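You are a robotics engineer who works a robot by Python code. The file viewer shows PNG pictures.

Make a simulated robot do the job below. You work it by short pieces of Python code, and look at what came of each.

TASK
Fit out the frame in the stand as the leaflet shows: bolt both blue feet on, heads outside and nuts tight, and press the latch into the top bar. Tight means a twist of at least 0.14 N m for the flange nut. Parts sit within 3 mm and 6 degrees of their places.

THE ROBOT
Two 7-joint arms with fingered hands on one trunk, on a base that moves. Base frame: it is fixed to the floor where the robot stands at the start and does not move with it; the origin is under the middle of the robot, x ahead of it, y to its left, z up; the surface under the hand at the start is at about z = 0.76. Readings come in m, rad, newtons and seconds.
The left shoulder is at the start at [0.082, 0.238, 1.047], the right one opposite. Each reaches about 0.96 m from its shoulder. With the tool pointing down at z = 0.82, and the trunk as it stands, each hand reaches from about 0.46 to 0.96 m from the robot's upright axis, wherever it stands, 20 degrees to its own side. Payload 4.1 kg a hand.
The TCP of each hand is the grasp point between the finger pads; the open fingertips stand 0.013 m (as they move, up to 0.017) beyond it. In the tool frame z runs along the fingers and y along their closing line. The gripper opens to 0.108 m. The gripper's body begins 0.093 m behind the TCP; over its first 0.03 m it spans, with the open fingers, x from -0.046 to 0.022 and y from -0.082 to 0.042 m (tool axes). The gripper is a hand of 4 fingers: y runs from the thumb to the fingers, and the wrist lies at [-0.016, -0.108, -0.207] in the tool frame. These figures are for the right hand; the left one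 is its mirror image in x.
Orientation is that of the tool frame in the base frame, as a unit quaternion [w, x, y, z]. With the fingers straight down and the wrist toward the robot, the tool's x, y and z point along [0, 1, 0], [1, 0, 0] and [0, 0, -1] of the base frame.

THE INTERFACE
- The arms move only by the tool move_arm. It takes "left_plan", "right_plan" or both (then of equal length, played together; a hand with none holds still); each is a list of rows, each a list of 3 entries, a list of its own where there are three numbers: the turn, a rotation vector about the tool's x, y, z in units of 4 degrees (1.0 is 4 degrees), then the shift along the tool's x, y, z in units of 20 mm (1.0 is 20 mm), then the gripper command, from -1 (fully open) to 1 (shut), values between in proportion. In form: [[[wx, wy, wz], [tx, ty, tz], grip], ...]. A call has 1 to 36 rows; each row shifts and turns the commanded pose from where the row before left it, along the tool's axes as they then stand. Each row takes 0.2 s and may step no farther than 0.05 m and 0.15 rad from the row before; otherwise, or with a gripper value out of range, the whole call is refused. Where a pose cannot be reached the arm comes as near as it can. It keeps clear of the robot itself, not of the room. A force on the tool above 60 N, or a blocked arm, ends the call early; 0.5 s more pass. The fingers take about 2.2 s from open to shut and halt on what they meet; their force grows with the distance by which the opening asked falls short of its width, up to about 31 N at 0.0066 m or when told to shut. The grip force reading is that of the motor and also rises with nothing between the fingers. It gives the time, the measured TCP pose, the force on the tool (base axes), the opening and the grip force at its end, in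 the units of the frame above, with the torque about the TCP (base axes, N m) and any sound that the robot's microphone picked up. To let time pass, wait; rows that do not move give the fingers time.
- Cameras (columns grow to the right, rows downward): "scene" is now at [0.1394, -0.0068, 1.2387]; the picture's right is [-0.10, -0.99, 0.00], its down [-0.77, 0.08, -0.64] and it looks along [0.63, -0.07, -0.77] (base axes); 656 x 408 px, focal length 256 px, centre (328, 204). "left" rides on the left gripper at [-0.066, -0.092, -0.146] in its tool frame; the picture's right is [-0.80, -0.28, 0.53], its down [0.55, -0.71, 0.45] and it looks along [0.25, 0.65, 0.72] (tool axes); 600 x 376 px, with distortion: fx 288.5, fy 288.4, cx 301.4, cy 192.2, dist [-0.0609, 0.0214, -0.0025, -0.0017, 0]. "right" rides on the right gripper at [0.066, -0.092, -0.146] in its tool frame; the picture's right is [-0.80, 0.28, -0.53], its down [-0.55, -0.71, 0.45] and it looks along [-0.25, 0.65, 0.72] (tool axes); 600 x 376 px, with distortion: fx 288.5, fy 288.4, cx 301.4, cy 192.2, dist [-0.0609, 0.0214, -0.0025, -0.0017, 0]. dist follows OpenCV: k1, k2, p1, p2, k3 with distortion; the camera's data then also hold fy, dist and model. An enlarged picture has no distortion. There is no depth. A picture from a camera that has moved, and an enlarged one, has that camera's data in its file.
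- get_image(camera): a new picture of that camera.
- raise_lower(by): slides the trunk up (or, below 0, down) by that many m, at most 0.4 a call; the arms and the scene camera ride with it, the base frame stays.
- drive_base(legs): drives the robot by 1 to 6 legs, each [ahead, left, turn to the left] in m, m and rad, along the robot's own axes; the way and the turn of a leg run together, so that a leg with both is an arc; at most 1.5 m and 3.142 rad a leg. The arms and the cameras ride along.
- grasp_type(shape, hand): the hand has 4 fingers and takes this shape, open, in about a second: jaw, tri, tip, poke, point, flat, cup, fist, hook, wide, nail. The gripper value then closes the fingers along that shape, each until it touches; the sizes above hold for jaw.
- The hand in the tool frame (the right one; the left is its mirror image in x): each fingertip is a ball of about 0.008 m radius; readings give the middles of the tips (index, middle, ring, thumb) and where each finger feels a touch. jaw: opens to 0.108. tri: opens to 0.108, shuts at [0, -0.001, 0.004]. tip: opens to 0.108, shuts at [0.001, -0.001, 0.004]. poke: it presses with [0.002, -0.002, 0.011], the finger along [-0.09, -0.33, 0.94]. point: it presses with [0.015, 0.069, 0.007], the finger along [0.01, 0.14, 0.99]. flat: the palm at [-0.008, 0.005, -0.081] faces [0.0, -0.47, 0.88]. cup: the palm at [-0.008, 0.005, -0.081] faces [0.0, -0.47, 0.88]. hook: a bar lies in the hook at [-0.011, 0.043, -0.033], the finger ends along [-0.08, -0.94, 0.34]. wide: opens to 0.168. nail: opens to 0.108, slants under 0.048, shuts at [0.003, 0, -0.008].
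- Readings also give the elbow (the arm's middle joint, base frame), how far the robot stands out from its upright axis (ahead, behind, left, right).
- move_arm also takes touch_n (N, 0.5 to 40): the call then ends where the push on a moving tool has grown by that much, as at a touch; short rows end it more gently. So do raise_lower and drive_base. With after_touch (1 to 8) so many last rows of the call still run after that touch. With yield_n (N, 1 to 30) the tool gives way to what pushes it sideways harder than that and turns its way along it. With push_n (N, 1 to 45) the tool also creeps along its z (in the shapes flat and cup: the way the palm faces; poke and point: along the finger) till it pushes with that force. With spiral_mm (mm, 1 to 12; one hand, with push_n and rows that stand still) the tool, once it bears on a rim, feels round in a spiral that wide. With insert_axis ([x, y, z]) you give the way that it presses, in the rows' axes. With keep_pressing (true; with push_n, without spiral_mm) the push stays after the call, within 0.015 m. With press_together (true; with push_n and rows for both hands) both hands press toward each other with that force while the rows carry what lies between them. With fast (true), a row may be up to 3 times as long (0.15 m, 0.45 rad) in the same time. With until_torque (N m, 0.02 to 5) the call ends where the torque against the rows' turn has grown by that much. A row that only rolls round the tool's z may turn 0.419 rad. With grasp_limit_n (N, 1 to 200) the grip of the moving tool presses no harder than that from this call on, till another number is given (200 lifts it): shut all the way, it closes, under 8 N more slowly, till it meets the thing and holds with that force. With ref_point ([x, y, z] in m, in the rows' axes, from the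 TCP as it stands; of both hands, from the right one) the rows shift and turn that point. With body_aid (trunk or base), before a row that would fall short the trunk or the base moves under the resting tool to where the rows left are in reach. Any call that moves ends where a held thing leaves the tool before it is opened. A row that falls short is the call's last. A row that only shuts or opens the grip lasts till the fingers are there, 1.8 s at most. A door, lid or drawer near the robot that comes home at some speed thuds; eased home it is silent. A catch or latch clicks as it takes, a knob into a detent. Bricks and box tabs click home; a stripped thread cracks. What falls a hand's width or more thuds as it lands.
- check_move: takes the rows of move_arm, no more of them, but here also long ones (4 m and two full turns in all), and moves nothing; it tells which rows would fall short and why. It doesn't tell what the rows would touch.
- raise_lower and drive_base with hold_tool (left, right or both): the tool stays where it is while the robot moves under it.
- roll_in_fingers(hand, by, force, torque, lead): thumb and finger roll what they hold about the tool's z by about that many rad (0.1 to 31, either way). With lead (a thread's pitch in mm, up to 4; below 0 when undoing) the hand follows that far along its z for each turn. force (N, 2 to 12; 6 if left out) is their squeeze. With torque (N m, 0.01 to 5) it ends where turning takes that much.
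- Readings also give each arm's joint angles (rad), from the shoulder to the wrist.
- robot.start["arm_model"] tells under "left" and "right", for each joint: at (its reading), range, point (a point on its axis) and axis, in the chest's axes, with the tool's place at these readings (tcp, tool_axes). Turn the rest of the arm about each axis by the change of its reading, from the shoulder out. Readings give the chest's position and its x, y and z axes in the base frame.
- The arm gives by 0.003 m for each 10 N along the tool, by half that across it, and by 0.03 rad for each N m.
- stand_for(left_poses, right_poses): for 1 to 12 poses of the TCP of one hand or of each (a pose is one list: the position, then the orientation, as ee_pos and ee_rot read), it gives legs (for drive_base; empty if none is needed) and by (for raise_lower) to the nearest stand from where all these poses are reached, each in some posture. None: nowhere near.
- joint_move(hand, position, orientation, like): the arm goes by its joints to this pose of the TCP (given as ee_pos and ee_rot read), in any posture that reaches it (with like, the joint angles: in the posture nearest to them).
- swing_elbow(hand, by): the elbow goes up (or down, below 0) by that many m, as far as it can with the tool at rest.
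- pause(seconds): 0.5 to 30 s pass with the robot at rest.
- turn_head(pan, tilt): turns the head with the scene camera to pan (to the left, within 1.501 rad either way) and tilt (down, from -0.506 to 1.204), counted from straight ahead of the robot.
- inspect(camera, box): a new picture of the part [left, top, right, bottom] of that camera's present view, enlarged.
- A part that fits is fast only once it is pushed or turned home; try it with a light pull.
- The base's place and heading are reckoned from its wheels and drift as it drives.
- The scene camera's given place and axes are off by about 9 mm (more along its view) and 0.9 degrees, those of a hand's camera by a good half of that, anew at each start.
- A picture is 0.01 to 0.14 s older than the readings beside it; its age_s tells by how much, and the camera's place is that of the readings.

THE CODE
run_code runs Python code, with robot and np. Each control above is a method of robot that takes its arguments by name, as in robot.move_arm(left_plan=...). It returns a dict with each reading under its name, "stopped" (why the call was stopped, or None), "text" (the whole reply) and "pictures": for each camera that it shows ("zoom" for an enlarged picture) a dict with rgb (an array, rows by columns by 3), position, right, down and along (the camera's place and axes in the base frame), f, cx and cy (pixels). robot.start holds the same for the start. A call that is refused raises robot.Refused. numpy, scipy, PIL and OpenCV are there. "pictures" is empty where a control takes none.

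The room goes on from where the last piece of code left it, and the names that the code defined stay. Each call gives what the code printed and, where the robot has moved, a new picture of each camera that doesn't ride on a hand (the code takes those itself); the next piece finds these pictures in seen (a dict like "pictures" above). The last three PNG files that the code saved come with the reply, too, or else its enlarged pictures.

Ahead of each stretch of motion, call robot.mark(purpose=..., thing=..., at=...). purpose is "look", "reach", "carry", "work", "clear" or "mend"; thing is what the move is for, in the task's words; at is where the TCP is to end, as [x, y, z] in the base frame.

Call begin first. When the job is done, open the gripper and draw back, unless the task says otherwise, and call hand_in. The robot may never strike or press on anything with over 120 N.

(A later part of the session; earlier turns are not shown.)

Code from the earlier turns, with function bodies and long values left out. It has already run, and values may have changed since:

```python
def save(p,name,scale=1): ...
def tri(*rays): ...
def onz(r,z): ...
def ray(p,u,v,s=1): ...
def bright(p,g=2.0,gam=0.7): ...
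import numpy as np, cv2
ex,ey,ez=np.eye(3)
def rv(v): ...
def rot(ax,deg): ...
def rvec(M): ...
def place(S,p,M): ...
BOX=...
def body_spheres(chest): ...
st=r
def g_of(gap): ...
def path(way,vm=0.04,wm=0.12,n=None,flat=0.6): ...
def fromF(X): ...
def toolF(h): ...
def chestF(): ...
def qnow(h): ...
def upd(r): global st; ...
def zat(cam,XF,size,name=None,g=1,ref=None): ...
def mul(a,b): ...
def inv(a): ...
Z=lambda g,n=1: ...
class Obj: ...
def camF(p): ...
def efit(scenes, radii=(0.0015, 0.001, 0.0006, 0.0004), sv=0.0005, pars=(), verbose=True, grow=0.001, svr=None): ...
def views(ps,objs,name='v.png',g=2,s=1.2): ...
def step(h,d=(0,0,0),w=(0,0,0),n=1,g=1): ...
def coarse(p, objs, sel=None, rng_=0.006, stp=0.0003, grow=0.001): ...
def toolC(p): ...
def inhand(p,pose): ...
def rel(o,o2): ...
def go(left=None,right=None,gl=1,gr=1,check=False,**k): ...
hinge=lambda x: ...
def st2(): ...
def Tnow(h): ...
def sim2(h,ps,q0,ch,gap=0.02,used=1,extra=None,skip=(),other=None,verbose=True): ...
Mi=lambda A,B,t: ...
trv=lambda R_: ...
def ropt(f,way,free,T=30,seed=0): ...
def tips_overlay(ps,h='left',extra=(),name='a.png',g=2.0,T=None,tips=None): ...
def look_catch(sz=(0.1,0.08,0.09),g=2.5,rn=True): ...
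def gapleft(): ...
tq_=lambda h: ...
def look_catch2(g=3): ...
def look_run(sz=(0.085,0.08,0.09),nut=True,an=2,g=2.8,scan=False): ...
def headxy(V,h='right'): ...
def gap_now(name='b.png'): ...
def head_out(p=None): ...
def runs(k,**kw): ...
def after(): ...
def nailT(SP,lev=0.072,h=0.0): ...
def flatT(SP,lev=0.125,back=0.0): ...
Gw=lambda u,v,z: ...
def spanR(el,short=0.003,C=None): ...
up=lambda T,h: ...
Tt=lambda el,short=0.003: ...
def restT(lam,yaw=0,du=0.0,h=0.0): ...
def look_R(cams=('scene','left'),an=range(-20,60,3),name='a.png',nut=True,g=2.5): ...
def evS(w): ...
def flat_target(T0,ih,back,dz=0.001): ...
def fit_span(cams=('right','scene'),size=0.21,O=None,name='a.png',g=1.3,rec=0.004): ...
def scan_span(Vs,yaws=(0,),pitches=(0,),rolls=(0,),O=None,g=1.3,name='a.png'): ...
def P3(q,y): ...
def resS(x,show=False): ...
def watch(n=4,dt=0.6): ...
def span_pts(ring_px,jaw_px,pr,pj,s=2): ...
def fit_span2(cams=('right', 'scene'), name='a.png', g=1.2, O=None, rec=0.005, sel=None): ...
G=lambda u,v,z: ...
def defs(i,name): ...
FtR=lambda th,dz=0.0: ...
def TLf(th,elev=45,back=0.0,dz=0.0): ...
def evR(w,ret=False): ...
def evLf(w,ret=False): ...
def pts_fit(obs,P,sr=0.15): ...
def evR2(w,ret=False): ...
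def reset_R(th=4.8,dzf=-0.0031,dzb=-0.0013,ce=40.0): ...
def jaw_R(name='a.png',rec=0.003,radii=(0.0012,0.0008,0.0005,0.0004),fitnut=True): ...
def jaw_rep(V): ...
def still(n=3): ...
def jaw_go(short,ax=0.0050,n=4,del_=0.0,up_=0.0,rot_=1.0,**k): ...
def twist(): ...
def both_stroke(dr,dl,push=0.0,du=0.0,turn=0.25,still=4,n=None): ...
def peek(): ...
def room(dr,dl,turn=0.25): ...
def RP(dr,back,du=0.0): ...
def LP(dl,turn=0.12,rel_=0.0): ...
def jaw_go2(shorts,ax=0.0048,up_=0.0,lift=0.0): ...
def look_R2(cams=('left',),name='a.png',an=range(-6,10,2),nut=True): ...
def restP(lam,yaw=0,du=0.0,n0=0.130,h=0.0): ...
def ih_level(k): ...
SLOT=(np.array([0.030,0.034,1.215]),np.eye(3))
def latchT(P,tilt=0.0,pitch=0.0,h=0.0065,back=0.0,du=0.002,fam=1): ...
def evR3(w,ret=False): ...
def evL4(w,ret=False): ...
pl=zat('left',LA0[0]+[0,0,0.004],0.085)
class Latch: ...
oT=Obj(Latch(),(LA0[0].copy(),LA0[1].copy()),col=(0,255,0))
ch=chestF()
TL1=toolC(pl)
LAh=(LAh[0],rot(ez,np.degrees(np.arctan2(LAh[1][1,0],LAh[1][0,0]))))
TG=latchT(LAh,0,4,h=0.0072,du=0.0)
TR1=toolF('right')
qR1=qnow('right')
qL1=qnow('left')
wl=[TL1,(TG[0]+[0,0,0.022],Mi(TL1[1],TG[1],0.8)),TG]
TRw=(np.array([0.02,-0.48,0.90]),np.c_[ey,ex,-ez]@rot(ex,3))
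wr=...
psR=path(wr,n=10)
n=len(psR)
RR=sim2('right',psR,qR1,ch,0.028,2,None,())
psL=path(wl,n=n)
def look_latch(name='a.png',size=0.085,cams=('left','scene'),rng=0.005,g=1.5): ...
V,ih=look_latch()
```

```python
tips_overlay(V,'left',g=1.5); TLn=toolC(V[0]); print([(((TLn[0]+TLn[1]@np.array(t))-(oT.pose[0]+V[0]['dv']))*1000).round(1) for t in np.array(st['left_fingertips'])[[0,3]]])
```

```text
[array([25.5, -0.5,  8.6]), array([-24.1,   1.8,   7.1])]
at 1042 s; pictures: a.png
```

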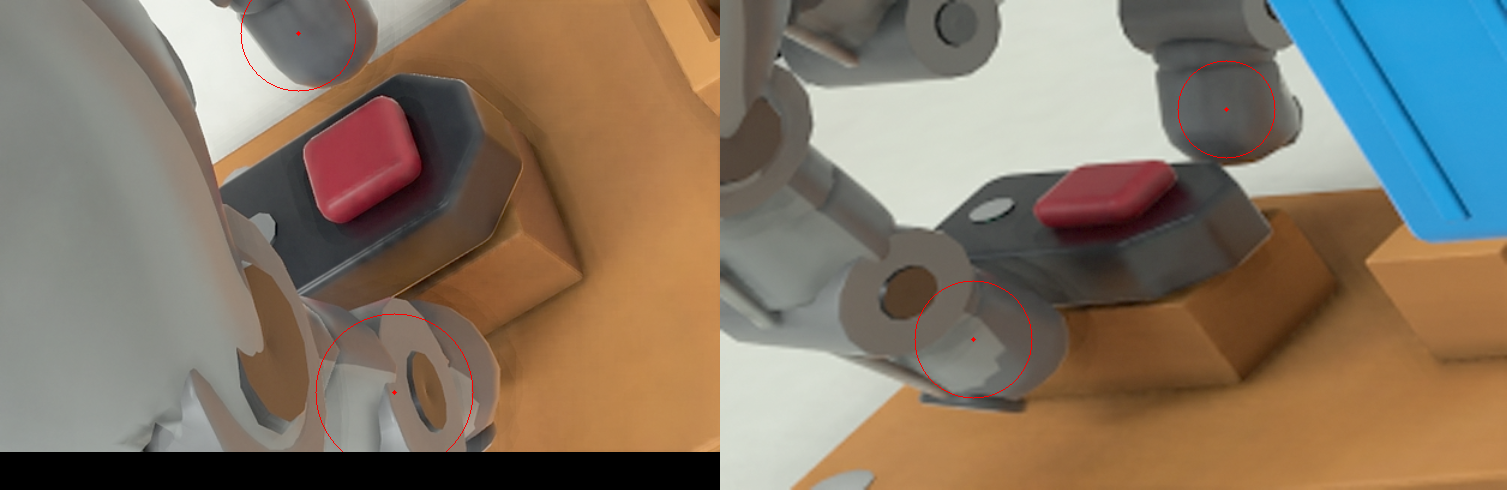

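```python
r=upd(robot.move_arm(left_plan=step('left',(-0.0005,0.0005,-0.001),n=1,g=g_of(0.026))+Z(1,2),grasp_limit_n=14)); st2(); print(st['left_fingertips'])
V,ih0=look_latch(name='b.png')
assert 0.012<st['left_finger_gap']<0.022
robot.mark(purpose='carry',thing='latch',at=fromF(latchT(SLOT,0,4,h=0.0072)[0]).tolist())
r=upd(robot.move_arm(left_plan=step('left',(0,0,0.004),n=2)+step('left',(0,0,0.028),n=5),touch_n=8)); st2(); print(st['left_fingertips'])
Tn=Tnow('left'); c=mul(Tn,ih0)[0]; a=zat('left',c,0.085); b=zat('scene',c+[0,0,-0.008],0.10); save(bright(a,1.8),'a.png',2); save(bright(b,1.8),'c.png',2)
```

```text
left gap 0.0137 grip 14.0 F [ 1.  -0.2  0.9] T [0.019 0.006 0.   ] touch [[-0.0014, 0.0099, 0.0042], None, None, [0.0001, -0.0113, 0.0028]]
right gap 0.0289 grip 0.0 F [-0.1  0.3  0.2] T [ 0.007  0.012 -0.03 ] touch None
1043.9 None []
[[-0.001, 0.0127, 0.0038], [0.0095, -0.0027, -0.0594], [0.027, -0.0063, -0.068], [0.0, -0.0169, 0.0024]]
latch [0.1505 0.4724 0.7823] [-0.8 -0.1 -0.4] in hand [ 0.1 -0.6  9.9] dv [[0.7, -2.2, -0.4], [-0.5, 0.6, 0.5]]
left gap 0.0138 grip 13.8 F [ 0.  -0.7 -0.1] T [-0.029 -0.009 -0.01 ] touch [[-0.0014, 0.0089, 0.004], None, None, [0.0003, -0.01, 0.0029]]
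right gap 0.0289 grip 0.1 F [ 0.7 -0.2  0. ] T [ 0.028 -0.023 -0.03 ] touch None
1045.9 None []
[[-0.001, 0.0127, 0.0038], [0.0092, -0.002, -0.0641], [0.0267, -0.0048, -0.0716], [0.0, -0.0169, 0.0024]]
at 1046 s; pictures: scene, b.png, a.png, c.png
```

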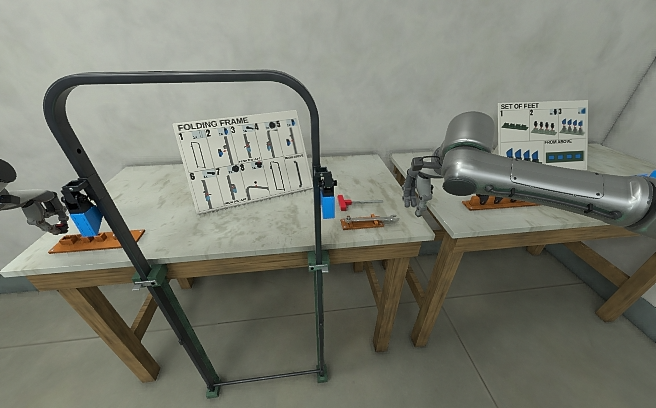

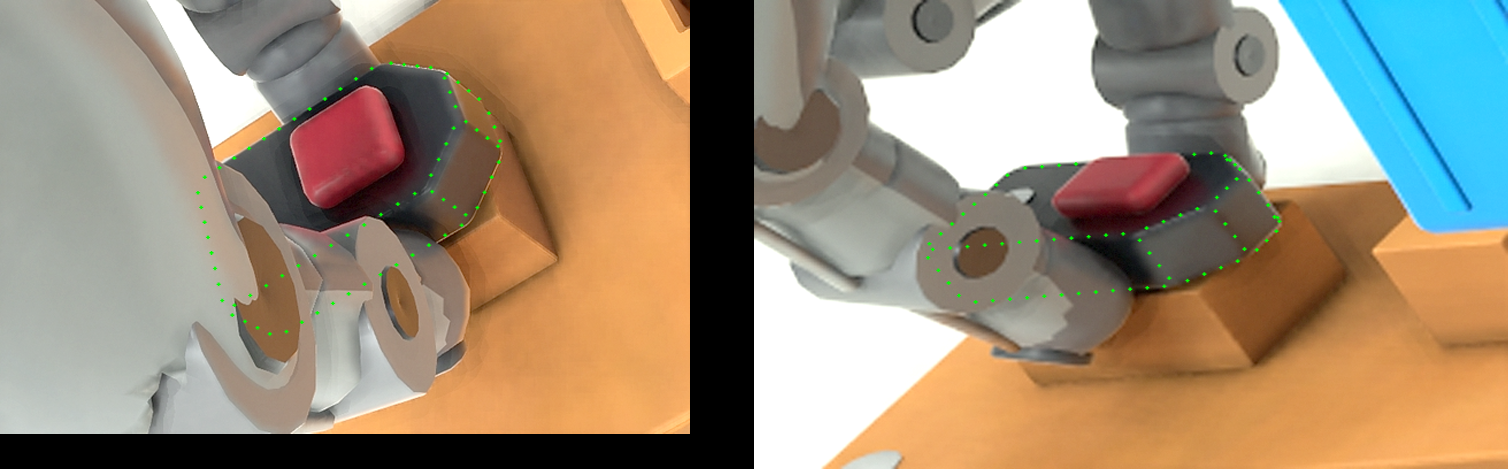

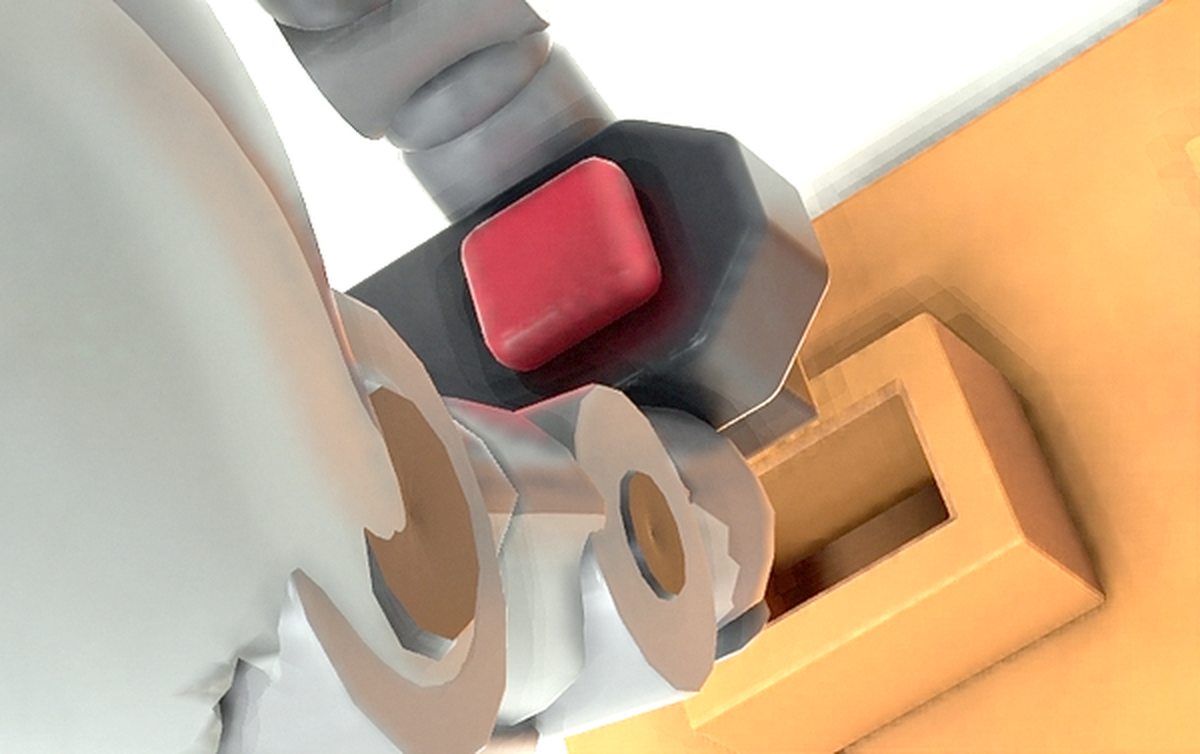

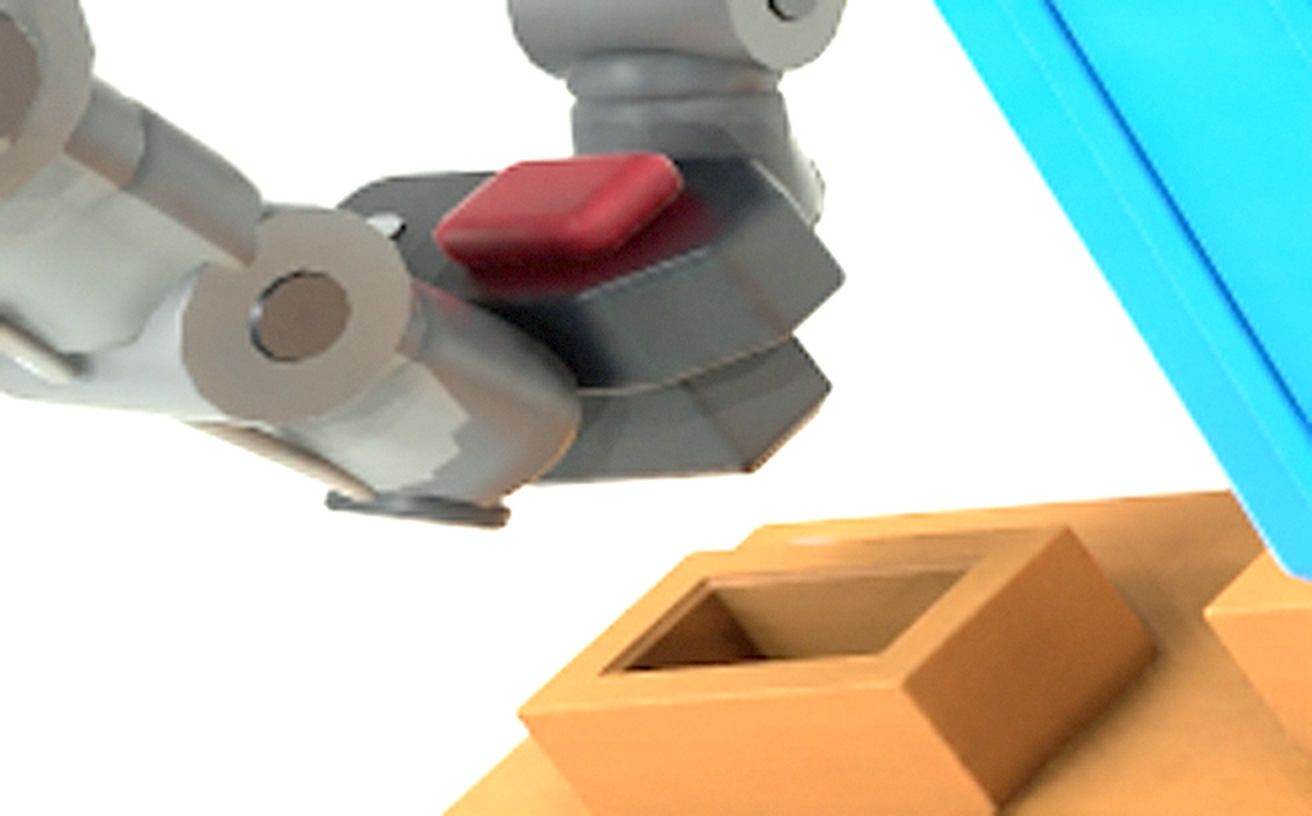

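```python
cS=camF(b); oT.pose=mul(Tn,ih0); oT.pose=(oT.pose[0]-[0.0007,-0.0022,-0.0004],oT.pose[1]); oT.sp=0.002; oT.sr=0.05; Latch.stem=True
a['dv0']=np.array([0.0007,-0.0022,-0.0004]); b['dv0']=np.zeros(3); Latch.stem=False
for p in (a,b): p['sv']=0.002; p['dv0'],sc=coarse(p,[oT],[oT],rng_=0.003,grow=-0.002); print(p['dv0']*1000,sc)
efit([([a,b],[oT])],grow=-0.002,radii=(0.001,0.0006,0.0004))
Xs,r_=tri((camF(a)['position']-a['dv'],ray(camF(a),818,416,2)[1]),(cS['position']-b['dv'],ray(cS,751,472,2)[1])); print('stem front right bottom',((Xs-oT.pose[0])@oT.pose[1]*1000).round(1),r_)
q_=(Xs-oT.pose[0])@oT.pose[1]*1000; Latch.par.update(sw=-q_[0],sh=-q_[2],sl=10.5,so=q_[1]+10.5); Latch.stem=True
views([a,b],[oT],'a.png',g=1.8,s=1.15); ihL=inhand(a,oT.pose); print(ihL,Latch.par)
for k,uv in (('FL',(601,674)),('FR',(880,653)),('BR',(969,568)),('BL',(703,580))): print(k,(onz(ray(cS,*uv,2),0.7823)*1000).round(1))
```

```text
[ 0.7 -2.2 -0.4] 0.6276430402156785
[ 0.3151 -1.5505  0.7461] 0.5570541405286121
Latch pos [0.1495 0.4722 0.8148] d [ 0.43 -0.96  0.06] rot [0.25 0.18 0.64] +- [0.64 0.69 0.65] n [39, 42]
views [[0.16, -1.05, -0.43], [0.27, 0.09, 0.49]] {}
stem front right bottom [ -4.7 -10.1 -13.1] [0.0001 0.0001]
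(array([ 0.0003, -0.0007,  0.0099]), array([[ 0.0167,  0.9998,  0.005 ],
       [ 0.9976, -0.017 ,  0.0665],
       [ 0.0665,  0.0039, -0.9978]])) {'a': 17.0, 'b': np.float64(12.649499632463412), 'c': np.float64(19.567581340426013), 'w': np.float64(9.454301088779427), 'w2': np.float64(3.670034793816498), 'H': np.float64(10.701302988396057), 'sl': 10.5, 'sw': np.float64(4.725435796090291), 'sh': np.float64(13.098586038765946), 'so': np.float64(0.3727784011611135)}
FL [143.7 483.7 782.3]
FR [143.7 461.2 782.3]
BR [155.1 461.3 782.3]
BL [156.3 483.8 782.3]
at 1046 s; pictures: a.png
```

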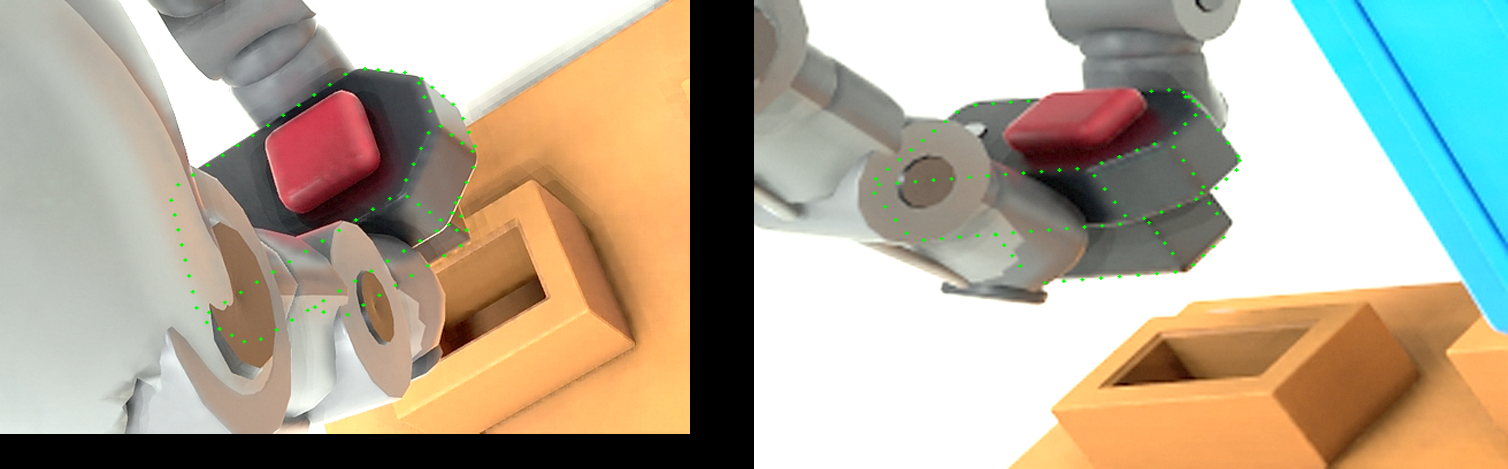

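```python
Latch.par.update(so=0.0,sl=10.15); DZ=0.12; ch0=chestF(); chU=(ch0[0]+[0,0,DZ],ch0[1]) if isinstance(ch0,tuple) else None
TL1=toolF('left'); TL1=(TL1[0]+[0,0,DZ],TL1[1]); qL1=qnow('left'); laS=place(np.array([[0,0.011,0.005,0.009],[0,0,0.005,0.010],[0,-0.012,0.005,0.009],[0,0.005,-0.007,0.007],[0,-0.005,-0.007,0.007]]),*ihL)
TS=mul(SLOT,inv(ihL)); TSh=(TS[0]+[0,0,0.034],TS[1]); print(TS[0].round(4),BOX['bar'],BOX['legL'])
def evL5(w,ret=False):
    ps=path(w,vm=0.042,wm=0.13); n=len(ps)
    R_=sim2('left',ps,qL1,chU,0.016,1,laS,(),verbose=ret); A=lambda k:np.array([r[k][0] for r in R_])
    if ret: return R_
    return 3*sum(np.linalg.norm(b[0]-a[0]) for a,b in zip(w,w[1:]))+0.08*n+0.3*trv(R_)+10*hinge(0.3-min(r['m'] for r in R_))+300*max(r['e'] for r in R_)+80*hinge(0.07-A('ca').min())+100*hinge(0.04-A('ch')[:-4].min())+100*hinge(0.032-A('co')[:-3].min())+25*hinge(0.10-min(r['b'] for r in R_))+3*hinge(max(np.abs(a['q']-b['q']).max() for a,b in zip(R_,R_[1:]))-0.3)
w5=[TL1,(np.array([0.11,0.40,1.12]),TL1[1]),(np.array([0.06,0.27,1.27]),TS[1]),(np.array([0.033,0.09,1.285]),TS[1]),TSh]; print(evL5(w5))
w5=ropt(evL5,w5,[1,2,3],T=50); L5=evL5(w5,True); print([round(float(r['co'][0]),3) for r in L5]); print([round(float(r['m']),2) for r in L5])
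Sb=body_spheres(chU); print('arm to head/body',min(r['b'] for r in L5))
```

```text
[0.0301 0.0336 1.2249] ([0.012, -0.237, 1.193], [0.048, 0.237, 1.218]) ([0.012, 0.223, 0], [0.048, 0.241, 1.21])
6.6725705946435125
iters 242 cost 6.67 -> 4.86 [[0.152, 0.469, 0.944], [0.114, 0.352, 1.1], [0.005, 0.27, 1.267], [-0.006, 0.086, 1.293], [0.03, 0.034, 1.259]]
left n 23 err 0.0002 margin 0.31 arm (0.073, 'legL', 4) hand (0.028, 'bar', 22) obj (0.017, 'bar', 22) body 0.295 mutual 9.000 maxdq 0.26 q end [ 1.55  1.13 -0.8   1.92  1.3  -1.7   1.06]
[0.129, 0.141, 0.16, 0.171, 0.149, 0.129, 0.117, 0.095, 0.072, 0.052, 0.042, 0.038, 0.034, 0.038, 0.044, 0.048, 0.051, 0.052, 0.045, 0.035, 0.027, 0.02, 0.017]
[0.77, 0.91, 0.95, 1.01, 1.05, 0.93, 0.84, 0.79, 0.76, 0.77, 0.79, 0.81, 0.81, 0.76, 0.69, 0.62, 0.58, 0.56, 0.5, 0.42, 0.36, 0.32, 0.31]
arm to head/body 0.29491443959573155
at 1046 s; pictures: none, as the robot has not moved
```

```python
r=upd(robot.raise_lower(by=DZ)); st2(); TL1=toolF('left'); print(TL1[0].round(4)); w5[0]=TL1; chU=chestF(); qL1=qnow('left'); L5=evL5(w5,True)
pS0=zat('scene',SLOT[0],0.07); save(bright(pS0,1.8),'c.png',2)
assert min(r_['ca'][0] for r_ in L5)>0.06 and st['left_touch'] is not None
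r=go(left=(TL1,path(w5,vm=0.042,wm=0.13)),gl=1,check=True); st2(); print(qnow('left').round(2),st['left_fingertips'])
a=zat('left',SLOT[0]+[0,0,0.018],0.11); b=zat('scene',SLOT[0]+[0,0,0.02],0.11); save(bright(a,1.8),'a.png',2); save(bright(b,1.8),'b.png',2)
```

```text
left gap 0.0138 grip 13.8 F [ 0.2 -0.8 -0.6] T [ 0.022 -0.004  0.02 ] touch [[-0.0004, 0.009, 0.0038], None, None, [-0.0004, -0.0108, 0.0024]]
right gap 0.0289 grip 0.0 F [ 0.   0.3 -0.9] T [-0.004 -0.022 -0.02 ] touch None
1048.4 None []
[0.153  0.4697 0.9418]
left n 23 err 0.0002 margin 0.32 arm (0.074, 'legL', 4) hand (0.028, 'bar', 22) obj (0.017, 'bar', 22) body 0.295 mutual 9.000 maxdq 0.27 q end [ 1.55  1.13 -0.81  1.92  1.3  -1.69  1.06]
every row is in reach
left gap 0.0138 grip 14.1 F [ 0.4 -0.2 -1. ] T [0.007 0.012 0.   ] touch [[-0.0009, 0.0091, 0.0039], None, None, [0.0005, -0.0104, 0.0035]]
right gap 0.0289 grip 0.0 F [ 0.2  0.6 -0.7] T [0.007 0.012 0.01 ] touch None
1054.2 None []
[ 1.53  1.11 -0.76  1.93  1.28 -1.73  1.06] [[-0.001, 0.0127, 0.0038], [0.0092, -0.002, -0.0641], [0.0267, -0.0048, -0.0716], [0.0, -0.0169, 0.0024]]
at 1054 s; pictures: scene, c.png, a.png, b.png
```

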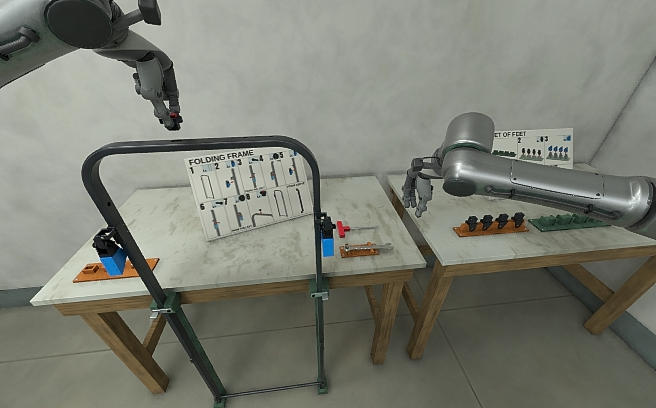

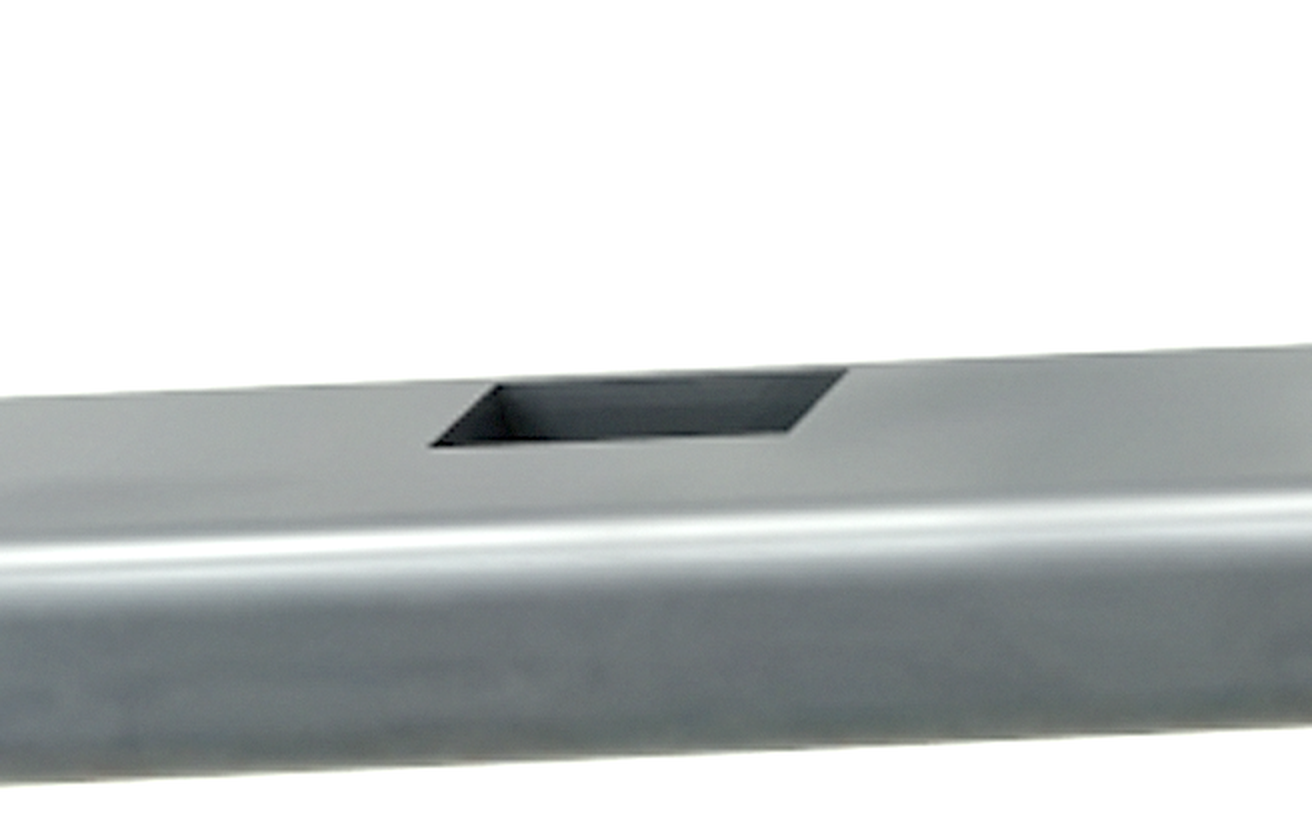

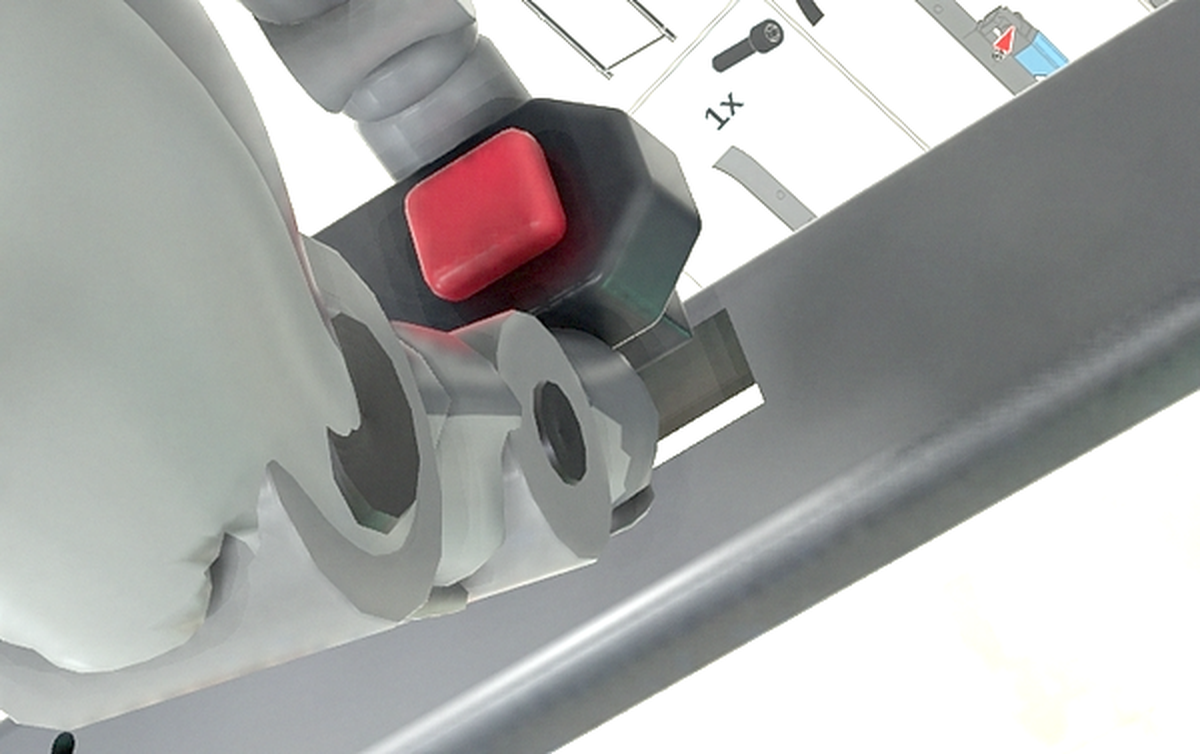

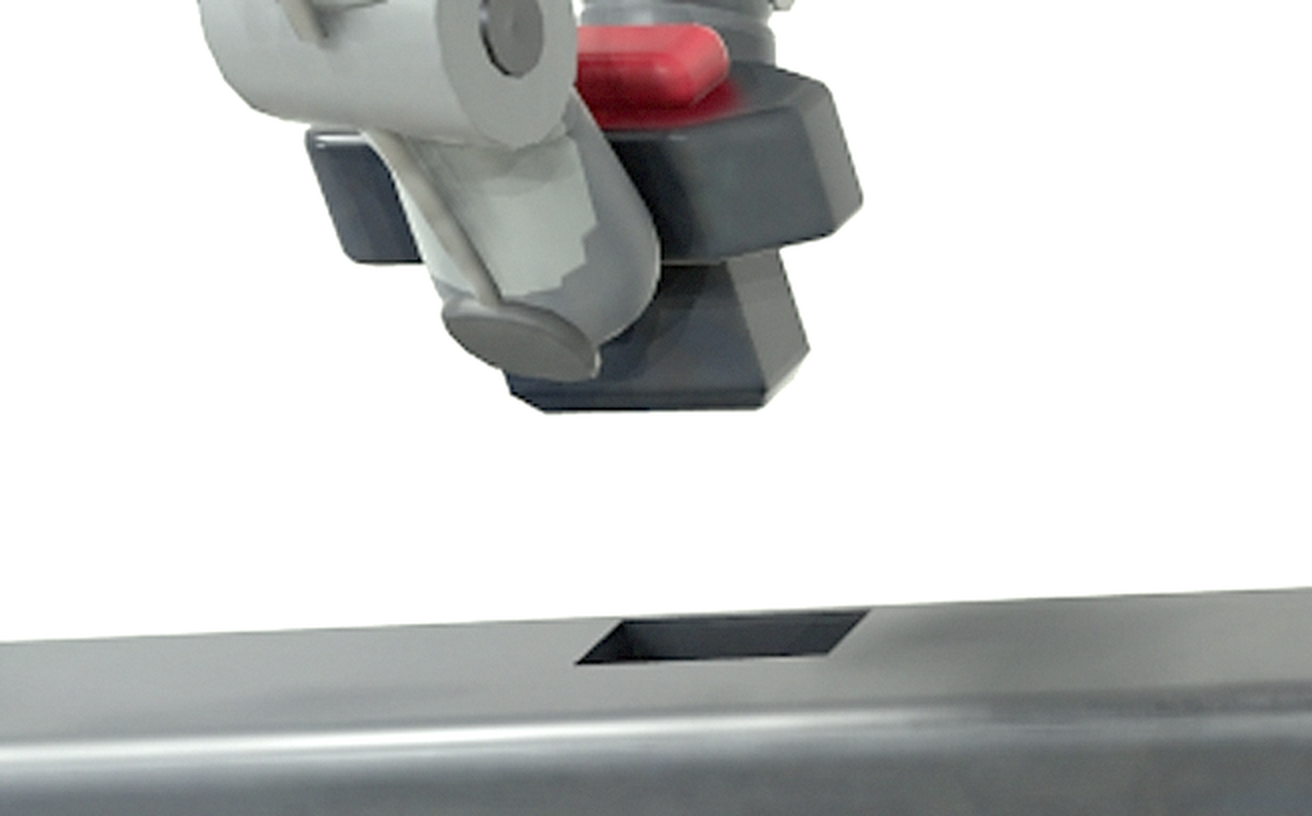

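```python
class Slot:
    par=dict(l=11.0,w=5.2)
    def edges(s,cam,v=None):
        v={k:x/1000 for k,x in (v or s.par).items()}; Q=np.array([[-v['w'],v['l'],0],[-v['w'],-v['l'],0],[v['w'],-v['l'],0],[v['w'],v['l'],0]]); X=[];T_=[]
        for i in range(4):
            a,b=Q[i],Q[(i+1)%4]; L=np.linalg.norm(b-a); t=(b-a)/L; n=[14,7,14,7][i]; X.append(a+t*np.linspace(0.001,L-0.001,n)[:,None]); T_.append(np.tile(t,(n,1)))
        X=np.vstack(X); return X,np.vstack(T_),np.ones(len(X))
    def inside(s,X): return np.zeros(len(X),bool)
Tn=toolC(a); oT.pose=mul(Tn,ihL); oT.sp=0.001; oT.sr=0.04; Latch.par['sh']=13.1
a['sv']=0.0001; a['dv0']=np.zeros(3); b['sv']=0.004; b['dv0'],sc=coarse(b,[oT],[oT],rng_=0.007,grow=-0.002); print(b['dv0']*1000,sc)
efit([([a,b],[oT])],grow=-0.002,radii=(0.001,0.0006,0.0004)); ihL=inhand(a,oT.pose); print(np.degrees(rvec(oT.pose[1])).round(1),ihL[0]*1000)
def tr2(pa,pb): return tri((camF(a)['position']-a['dv'],ray(camF(a),*pa,2)[1]),(camF(b)['position']-b['dv'],ray(camF(b),*pb,2)[1]))
FR,r1=tr2((764,402),(829,653)); BR,r2=tr2((724,308),(869,610)); SF,r3=tr2((690,336),(765,391)); print(FR.round(4),r1,BR.round(4),r2,'stem corner',SF.round(4),r3,((SF-oT.pose[0])@oT.pose[1]*1000).round(1))
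zS=(FR[2]+BR[2])/2; cb=camF(b); G=lambda u,v:onz((cb['position']-b['dv'],ray(cb,u,v,2)[1]),zS); C4=np.array([G(576,664),G(829,653),G(869,610),G(623,620)]); print(C4.round(4))
oSl=Obj(Slot(),(C4.mean(0),np.eye(3)),col=(255,0,0)); oSl.sp=0.002; oSl.sr=0.02
for p in (a,b): p['dv0']=p['dv']
efit([([a,b],[oT,oSl])],grow=-0.001,radii=(0.0006,0.0004),pars=[(Slot,['l','w'])]); views([a,b],[oT,oSl],'a.png',g=1.8,s=1.2)
print('latch in slot frame',rel(oT,oSl))
ca=camF(a); e1=[onz(ray(ca,u,v,2),zS) for u,v in ((690,297),(1168,0))]; print('bar yaw by left camera',np.degrees(np.arctan2(-(e1[0]-e1[1])[0],(e1[0]-e1[1])[1])))
```

```text
[0.6422 0.625  0.8288] 0.528383735515336
Latch pos [0.0305 0.0328 1.2483] d [ 0.31  0.05 -0.35] rot [-0.83 -0.17 -1.6 ] +- [0.27 0.45 0.6 ] n [50, 71]
views [[0.0, -0.0, -0.0], [2.95, 1.49, 0.54]] {}
[-0.8 -0.5 -1.5] [ 0.3623 -0.4659 10.2689]
[0.0299 0.0265 1.2119] [0.0001 0.0001] [0.0416 0.027  1.2116] [0.0003 0.0003] stem corner [0.0254 0.0227 1.2363] [0.0001 0.0001] [ -5.  -10.  -12.1]
[[0.0303 0.0478 1.2118]
 [0.0303 0.0269 1.2118]
 [0.0412 0.0271 1.2118]
 [0.0412 0.0478 1.2118]]
Latch pos [0.0309 0.0329 1.2479] d [ 0.35  0.11 -0.37] rot [-0.12 -0.27 -0.36] +- [0.25 0.44 0.53] n [48, 66]
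Slot pos [0.0355 0.0372 1.2116] d [-0.2  -0.17 -0.2 ] rot [-0.35 -0.56 -0.43] +- [0.49 0.65 0.74] n [30, 42]
views [[0.0, -0.0, -0.0], [2.76, 1.43, 0.86]] {'l': 10.61, 'w': 5.39}
latch in slot frame (array([-4.27, -4.58, 36.35]), array([-0.61, -0.22, -1.42]))
bar yaw by left camera 0.2928051453115386
at 1054 s; pictures: a.png
```

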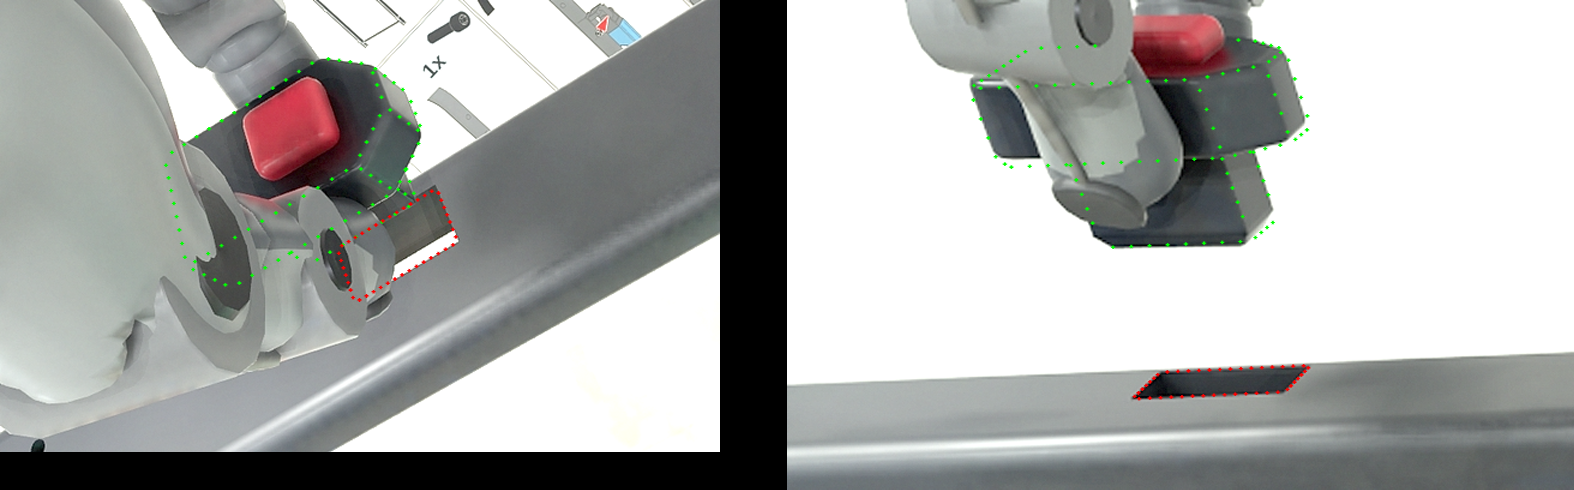

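```python
Latch.par.update(sw=4.95,sl=10.15,sh=12.6)
P=(oSl.pose[0]+[0,0,0.0168],rot(ez,0.0)); T0=Tn; T1=mul((P[0],rv(np.radians([0.5,0.2,1.4]))@oT.pose[1]),inv(ihL))
robot.mark(purpose='carry',thing='latch',at=fromF(T1[0]-[0,0,0.0168]).tolist())
r=go(left=(T0,path([T0,(T0[0]*0.3+T1[0]*0.7+[0,0,0.004],Mi(T0[1],T1[1],0.8)),T1],n=5)),gl=1); st2()
def look_slot(name='a.png'):
    global ihL,a,b
    a=zat('left',oSl.pose[0]+[0,0,0.008],0.07); b=zat('scene',oSl.pose[0]+[0,0,0.010],0.075); Tn=toolC(a); oT.pose=mul(Tn,ihL); oT.sp=0.0007; oT.sr=0.03; oSl.sp=0.002; oSl.sr=0.004
    a['sv']=0.0001; a['dv0']=np.zeros(3); b['sv']=0.003; b['dv0']=look_slot.dv; O=[oT,oSl]
    d,sc=coarse(b,O,[oT],rng_=0.003,grow=-0.002); b['dv0']=d; d1,sc1=coarse(b,O,[oSl],rng_=0.003,grow=-0.002); oSl.pose=(oSl.pose[0]+d1-d,oSl.pose[1]); print('recentre',((d1-d)*1000).round(1))
    efit([([a,b],O)],grow=-0.002,radii=(0.001,0.0006,0.0004,0.0003),verbose=False); views([a,b],O,name,g=1.8,s=1.2); look_slot.dv=b['dv']; ihL=inhand(a,oT.pose)
    print('latch in slot frame',rel(oT,oSl),'in hand',(ihL[0]*1000).round(1),'slot',oSl.pose[0].round(4),(b['dv']*1000).round(1))
look_slot.dv=b['dv']; look_slot(); save(bright(a,2.0),'b.png',2); save(bright(b,2.0),'c.png',2)
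```

```text
left gap 0.0138 grip 13.8 F [0.3 0.1 0.4] T [-0.004 -0.022 -0.01 ] touch [[-0.0011, 0.0086, 0.0035], None, None, [-0.0001, -0.0115, 0.003]]
right gap 0.0289 grip 0.0 F [-0.4 -0.   0.3] T [-0.012  0.038  0.03 ] touch None
1055.9 None []
recentre [-0.1  0.9 -0.2]
latch in slot frame (array([-1.23, -1.01, 15.81]), array([-0.54, -0.2 , -0.22])) in hand [ 0.2 -0.6 10.3] slot [0.0353 0.0377 1.2119] [1.1 0.2 1.3]
at 1056 s; pictures: scene, a.png, b.png, c.png
```

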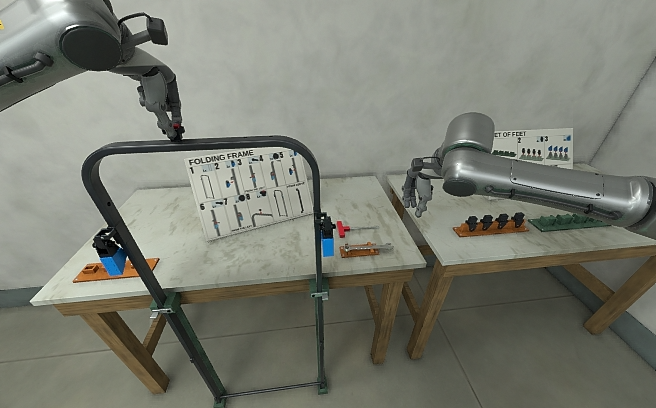

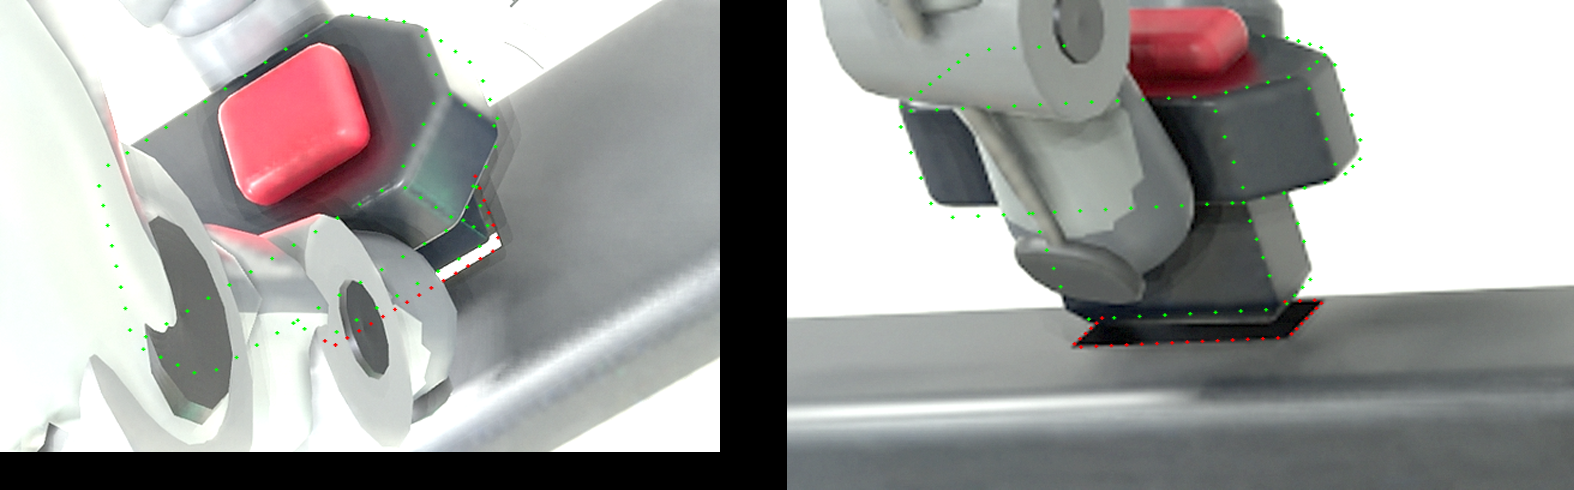

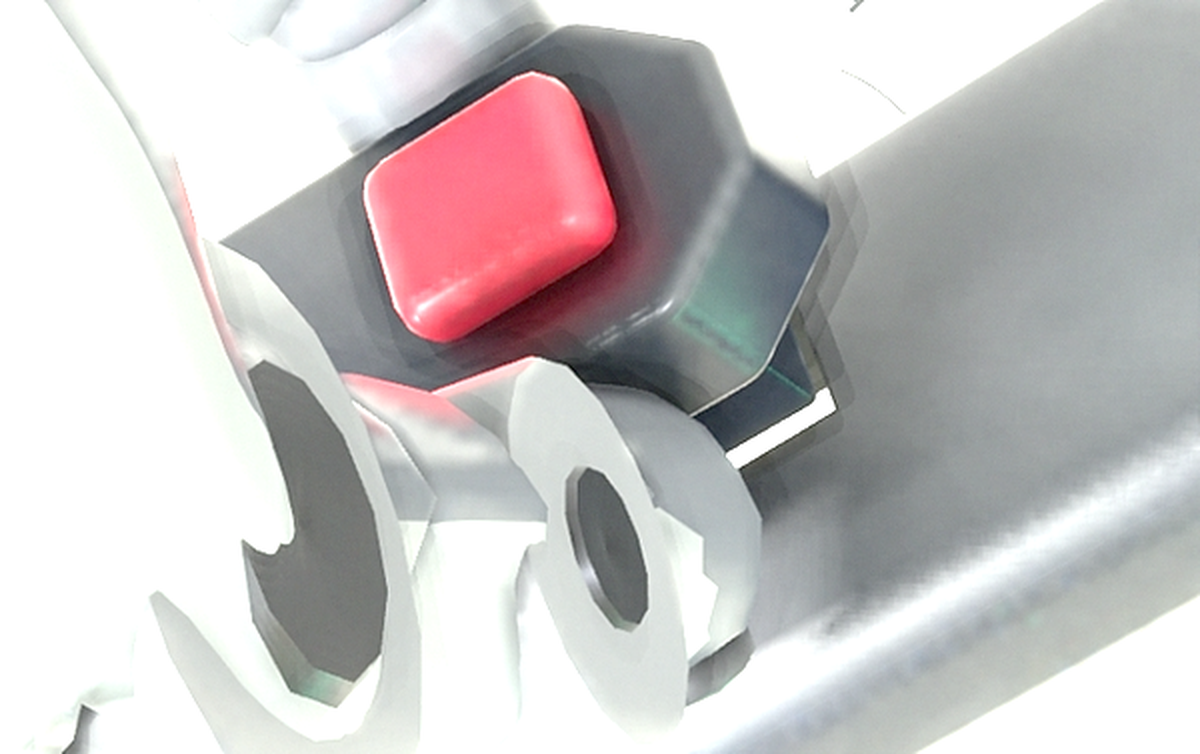

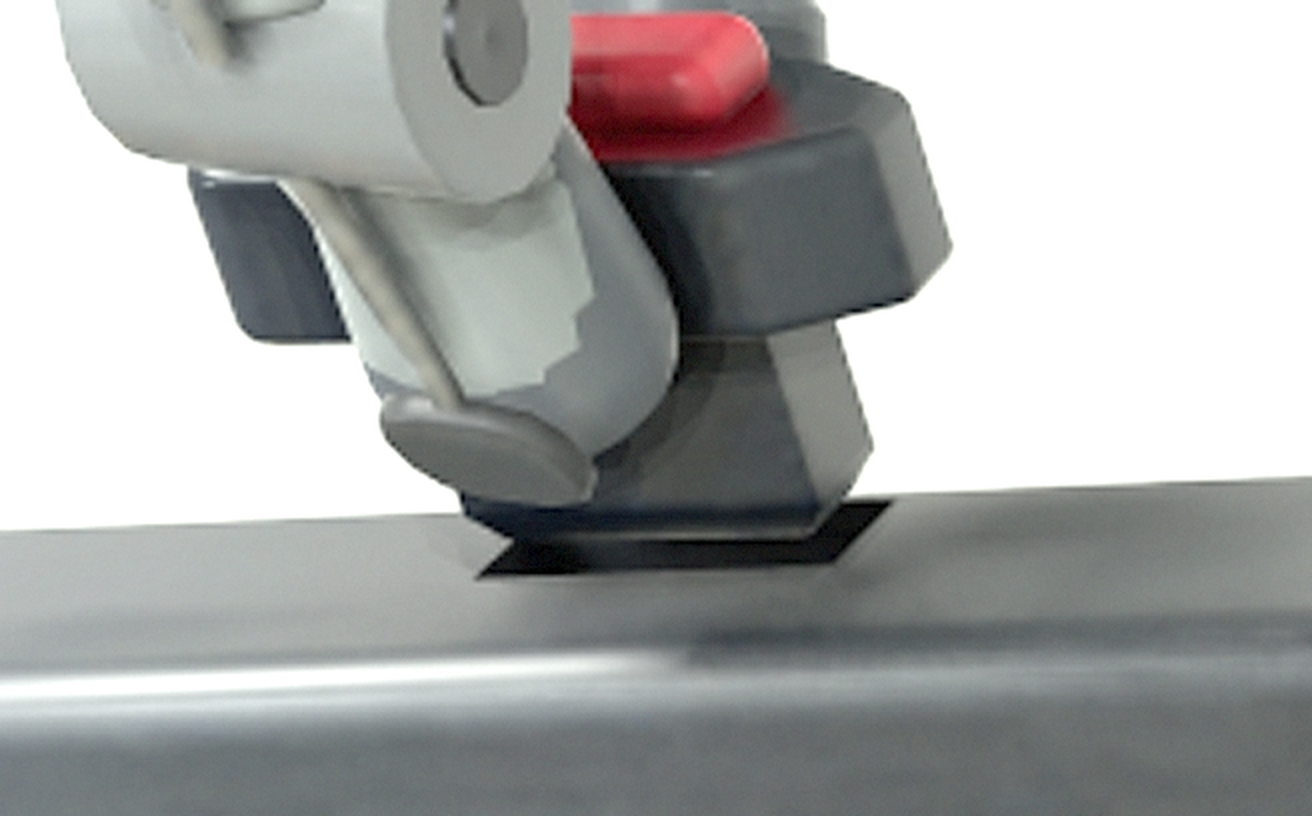

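```python
A1,r1=tr2((813,396),(816,509)); A2,r2=tr2((837,407),(832,561)); print(((A1-A2)*1000).round(2),r1*1000,r2*1000)
cb=camF(b); Gz=lambda u,v,z:onz((cb['position']-b['dv'],ray(cb,u,v,2)[1]),z)
print('left corners',((Gz(464,512,A1[2])-Gz(476,578,A2[2]))*1000).round(2),'back right',((Gz(875,447,A1[2])-Gz(893,501,A2[2]))*1000).round(2))
```

```text
[-0.73 -0.27  3.54] [0.0663 0.0663] [0.1852 0.1852]
left corners [1.76 0.18 3.54] back right [-0.21 -0.07  3.54]
at 1056 s; pictures: none, as the robot has not moved
```

```python
robot.mark(purpose='work',thing='latch',at=fromF(toolF('left')[0]+[0.0006,0.0005,-0.016]).tolist())
z0=Tnow('left')[0].copy()
r=upd(robot.move_arm(left_plan=step('left',(0.0006,0.0005,-0.001),n=1)+step('left',(0,0,-0.016),n=8),touch_n=7)); st2(); print(r['text'][:400]); print((Tnow('left')[0]-z0)*1000,st['left_fingertips'])
a=zat('left',oSl.pose[0]+[0,0,0.008],0.07); b=zat('scene',oSl.pose[0]+[0,0,0.008],0.075); save(bright(a,1.6),'a.png',2); save(bright(b,1.8),'b.png',2)
```

```text
left gap 0.0142 grip 13.8 F [ 0.2 -0.4  0.7] T [-0.022  0.004  0.01 ] touch [[-0.0006, 0.0101, 0.0051], None, None, [0.0003, -0.011, 0.004]]
right gap 0.0289 grip 0.0 F [-0.4  0.2  0.7] T [0.019 0.006 0.05 ] touch None
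1058.2 stopped in row 9 (left hand): the force on the tool changed by as much as was asked; the commanded pose now lies on the row's line, as far along as the tool got []
t: 1058.2
left_ee_pos: [0.4515, 0.1121, 1.2284]
left_ee_rot: [0.024, 0.804, 0.594, 0.027]
left_force: [0.1, -0.5, 0.7]
left_torque: [-0.02, 0.01, 0.01]
left_finger_gap: 0.0142
left_grip_force: 13.8
left_shape: tip
left_fingertips: [[-0.0011, 0.0142, 0.0038], [0.0092, -0.002, -0.0641], [0.0267, -0.0048, -0.0716], [0.0002, -0.016, 0.0029]]
left_touch: [[-0.0006, 0.0101, 0.0051], -, -, [0.0003, -0.01
[ 0.6302  1.9889 -9.3957] [[-0.0011, 0.0142, 0.0038], [0.0092, -0.002, -0.0641], [0.0267, -0.0048, -0.0716], [0.0002, -0.016, 0.0029]]
at 1061 s; pictures: scene, a.png, b.png
```

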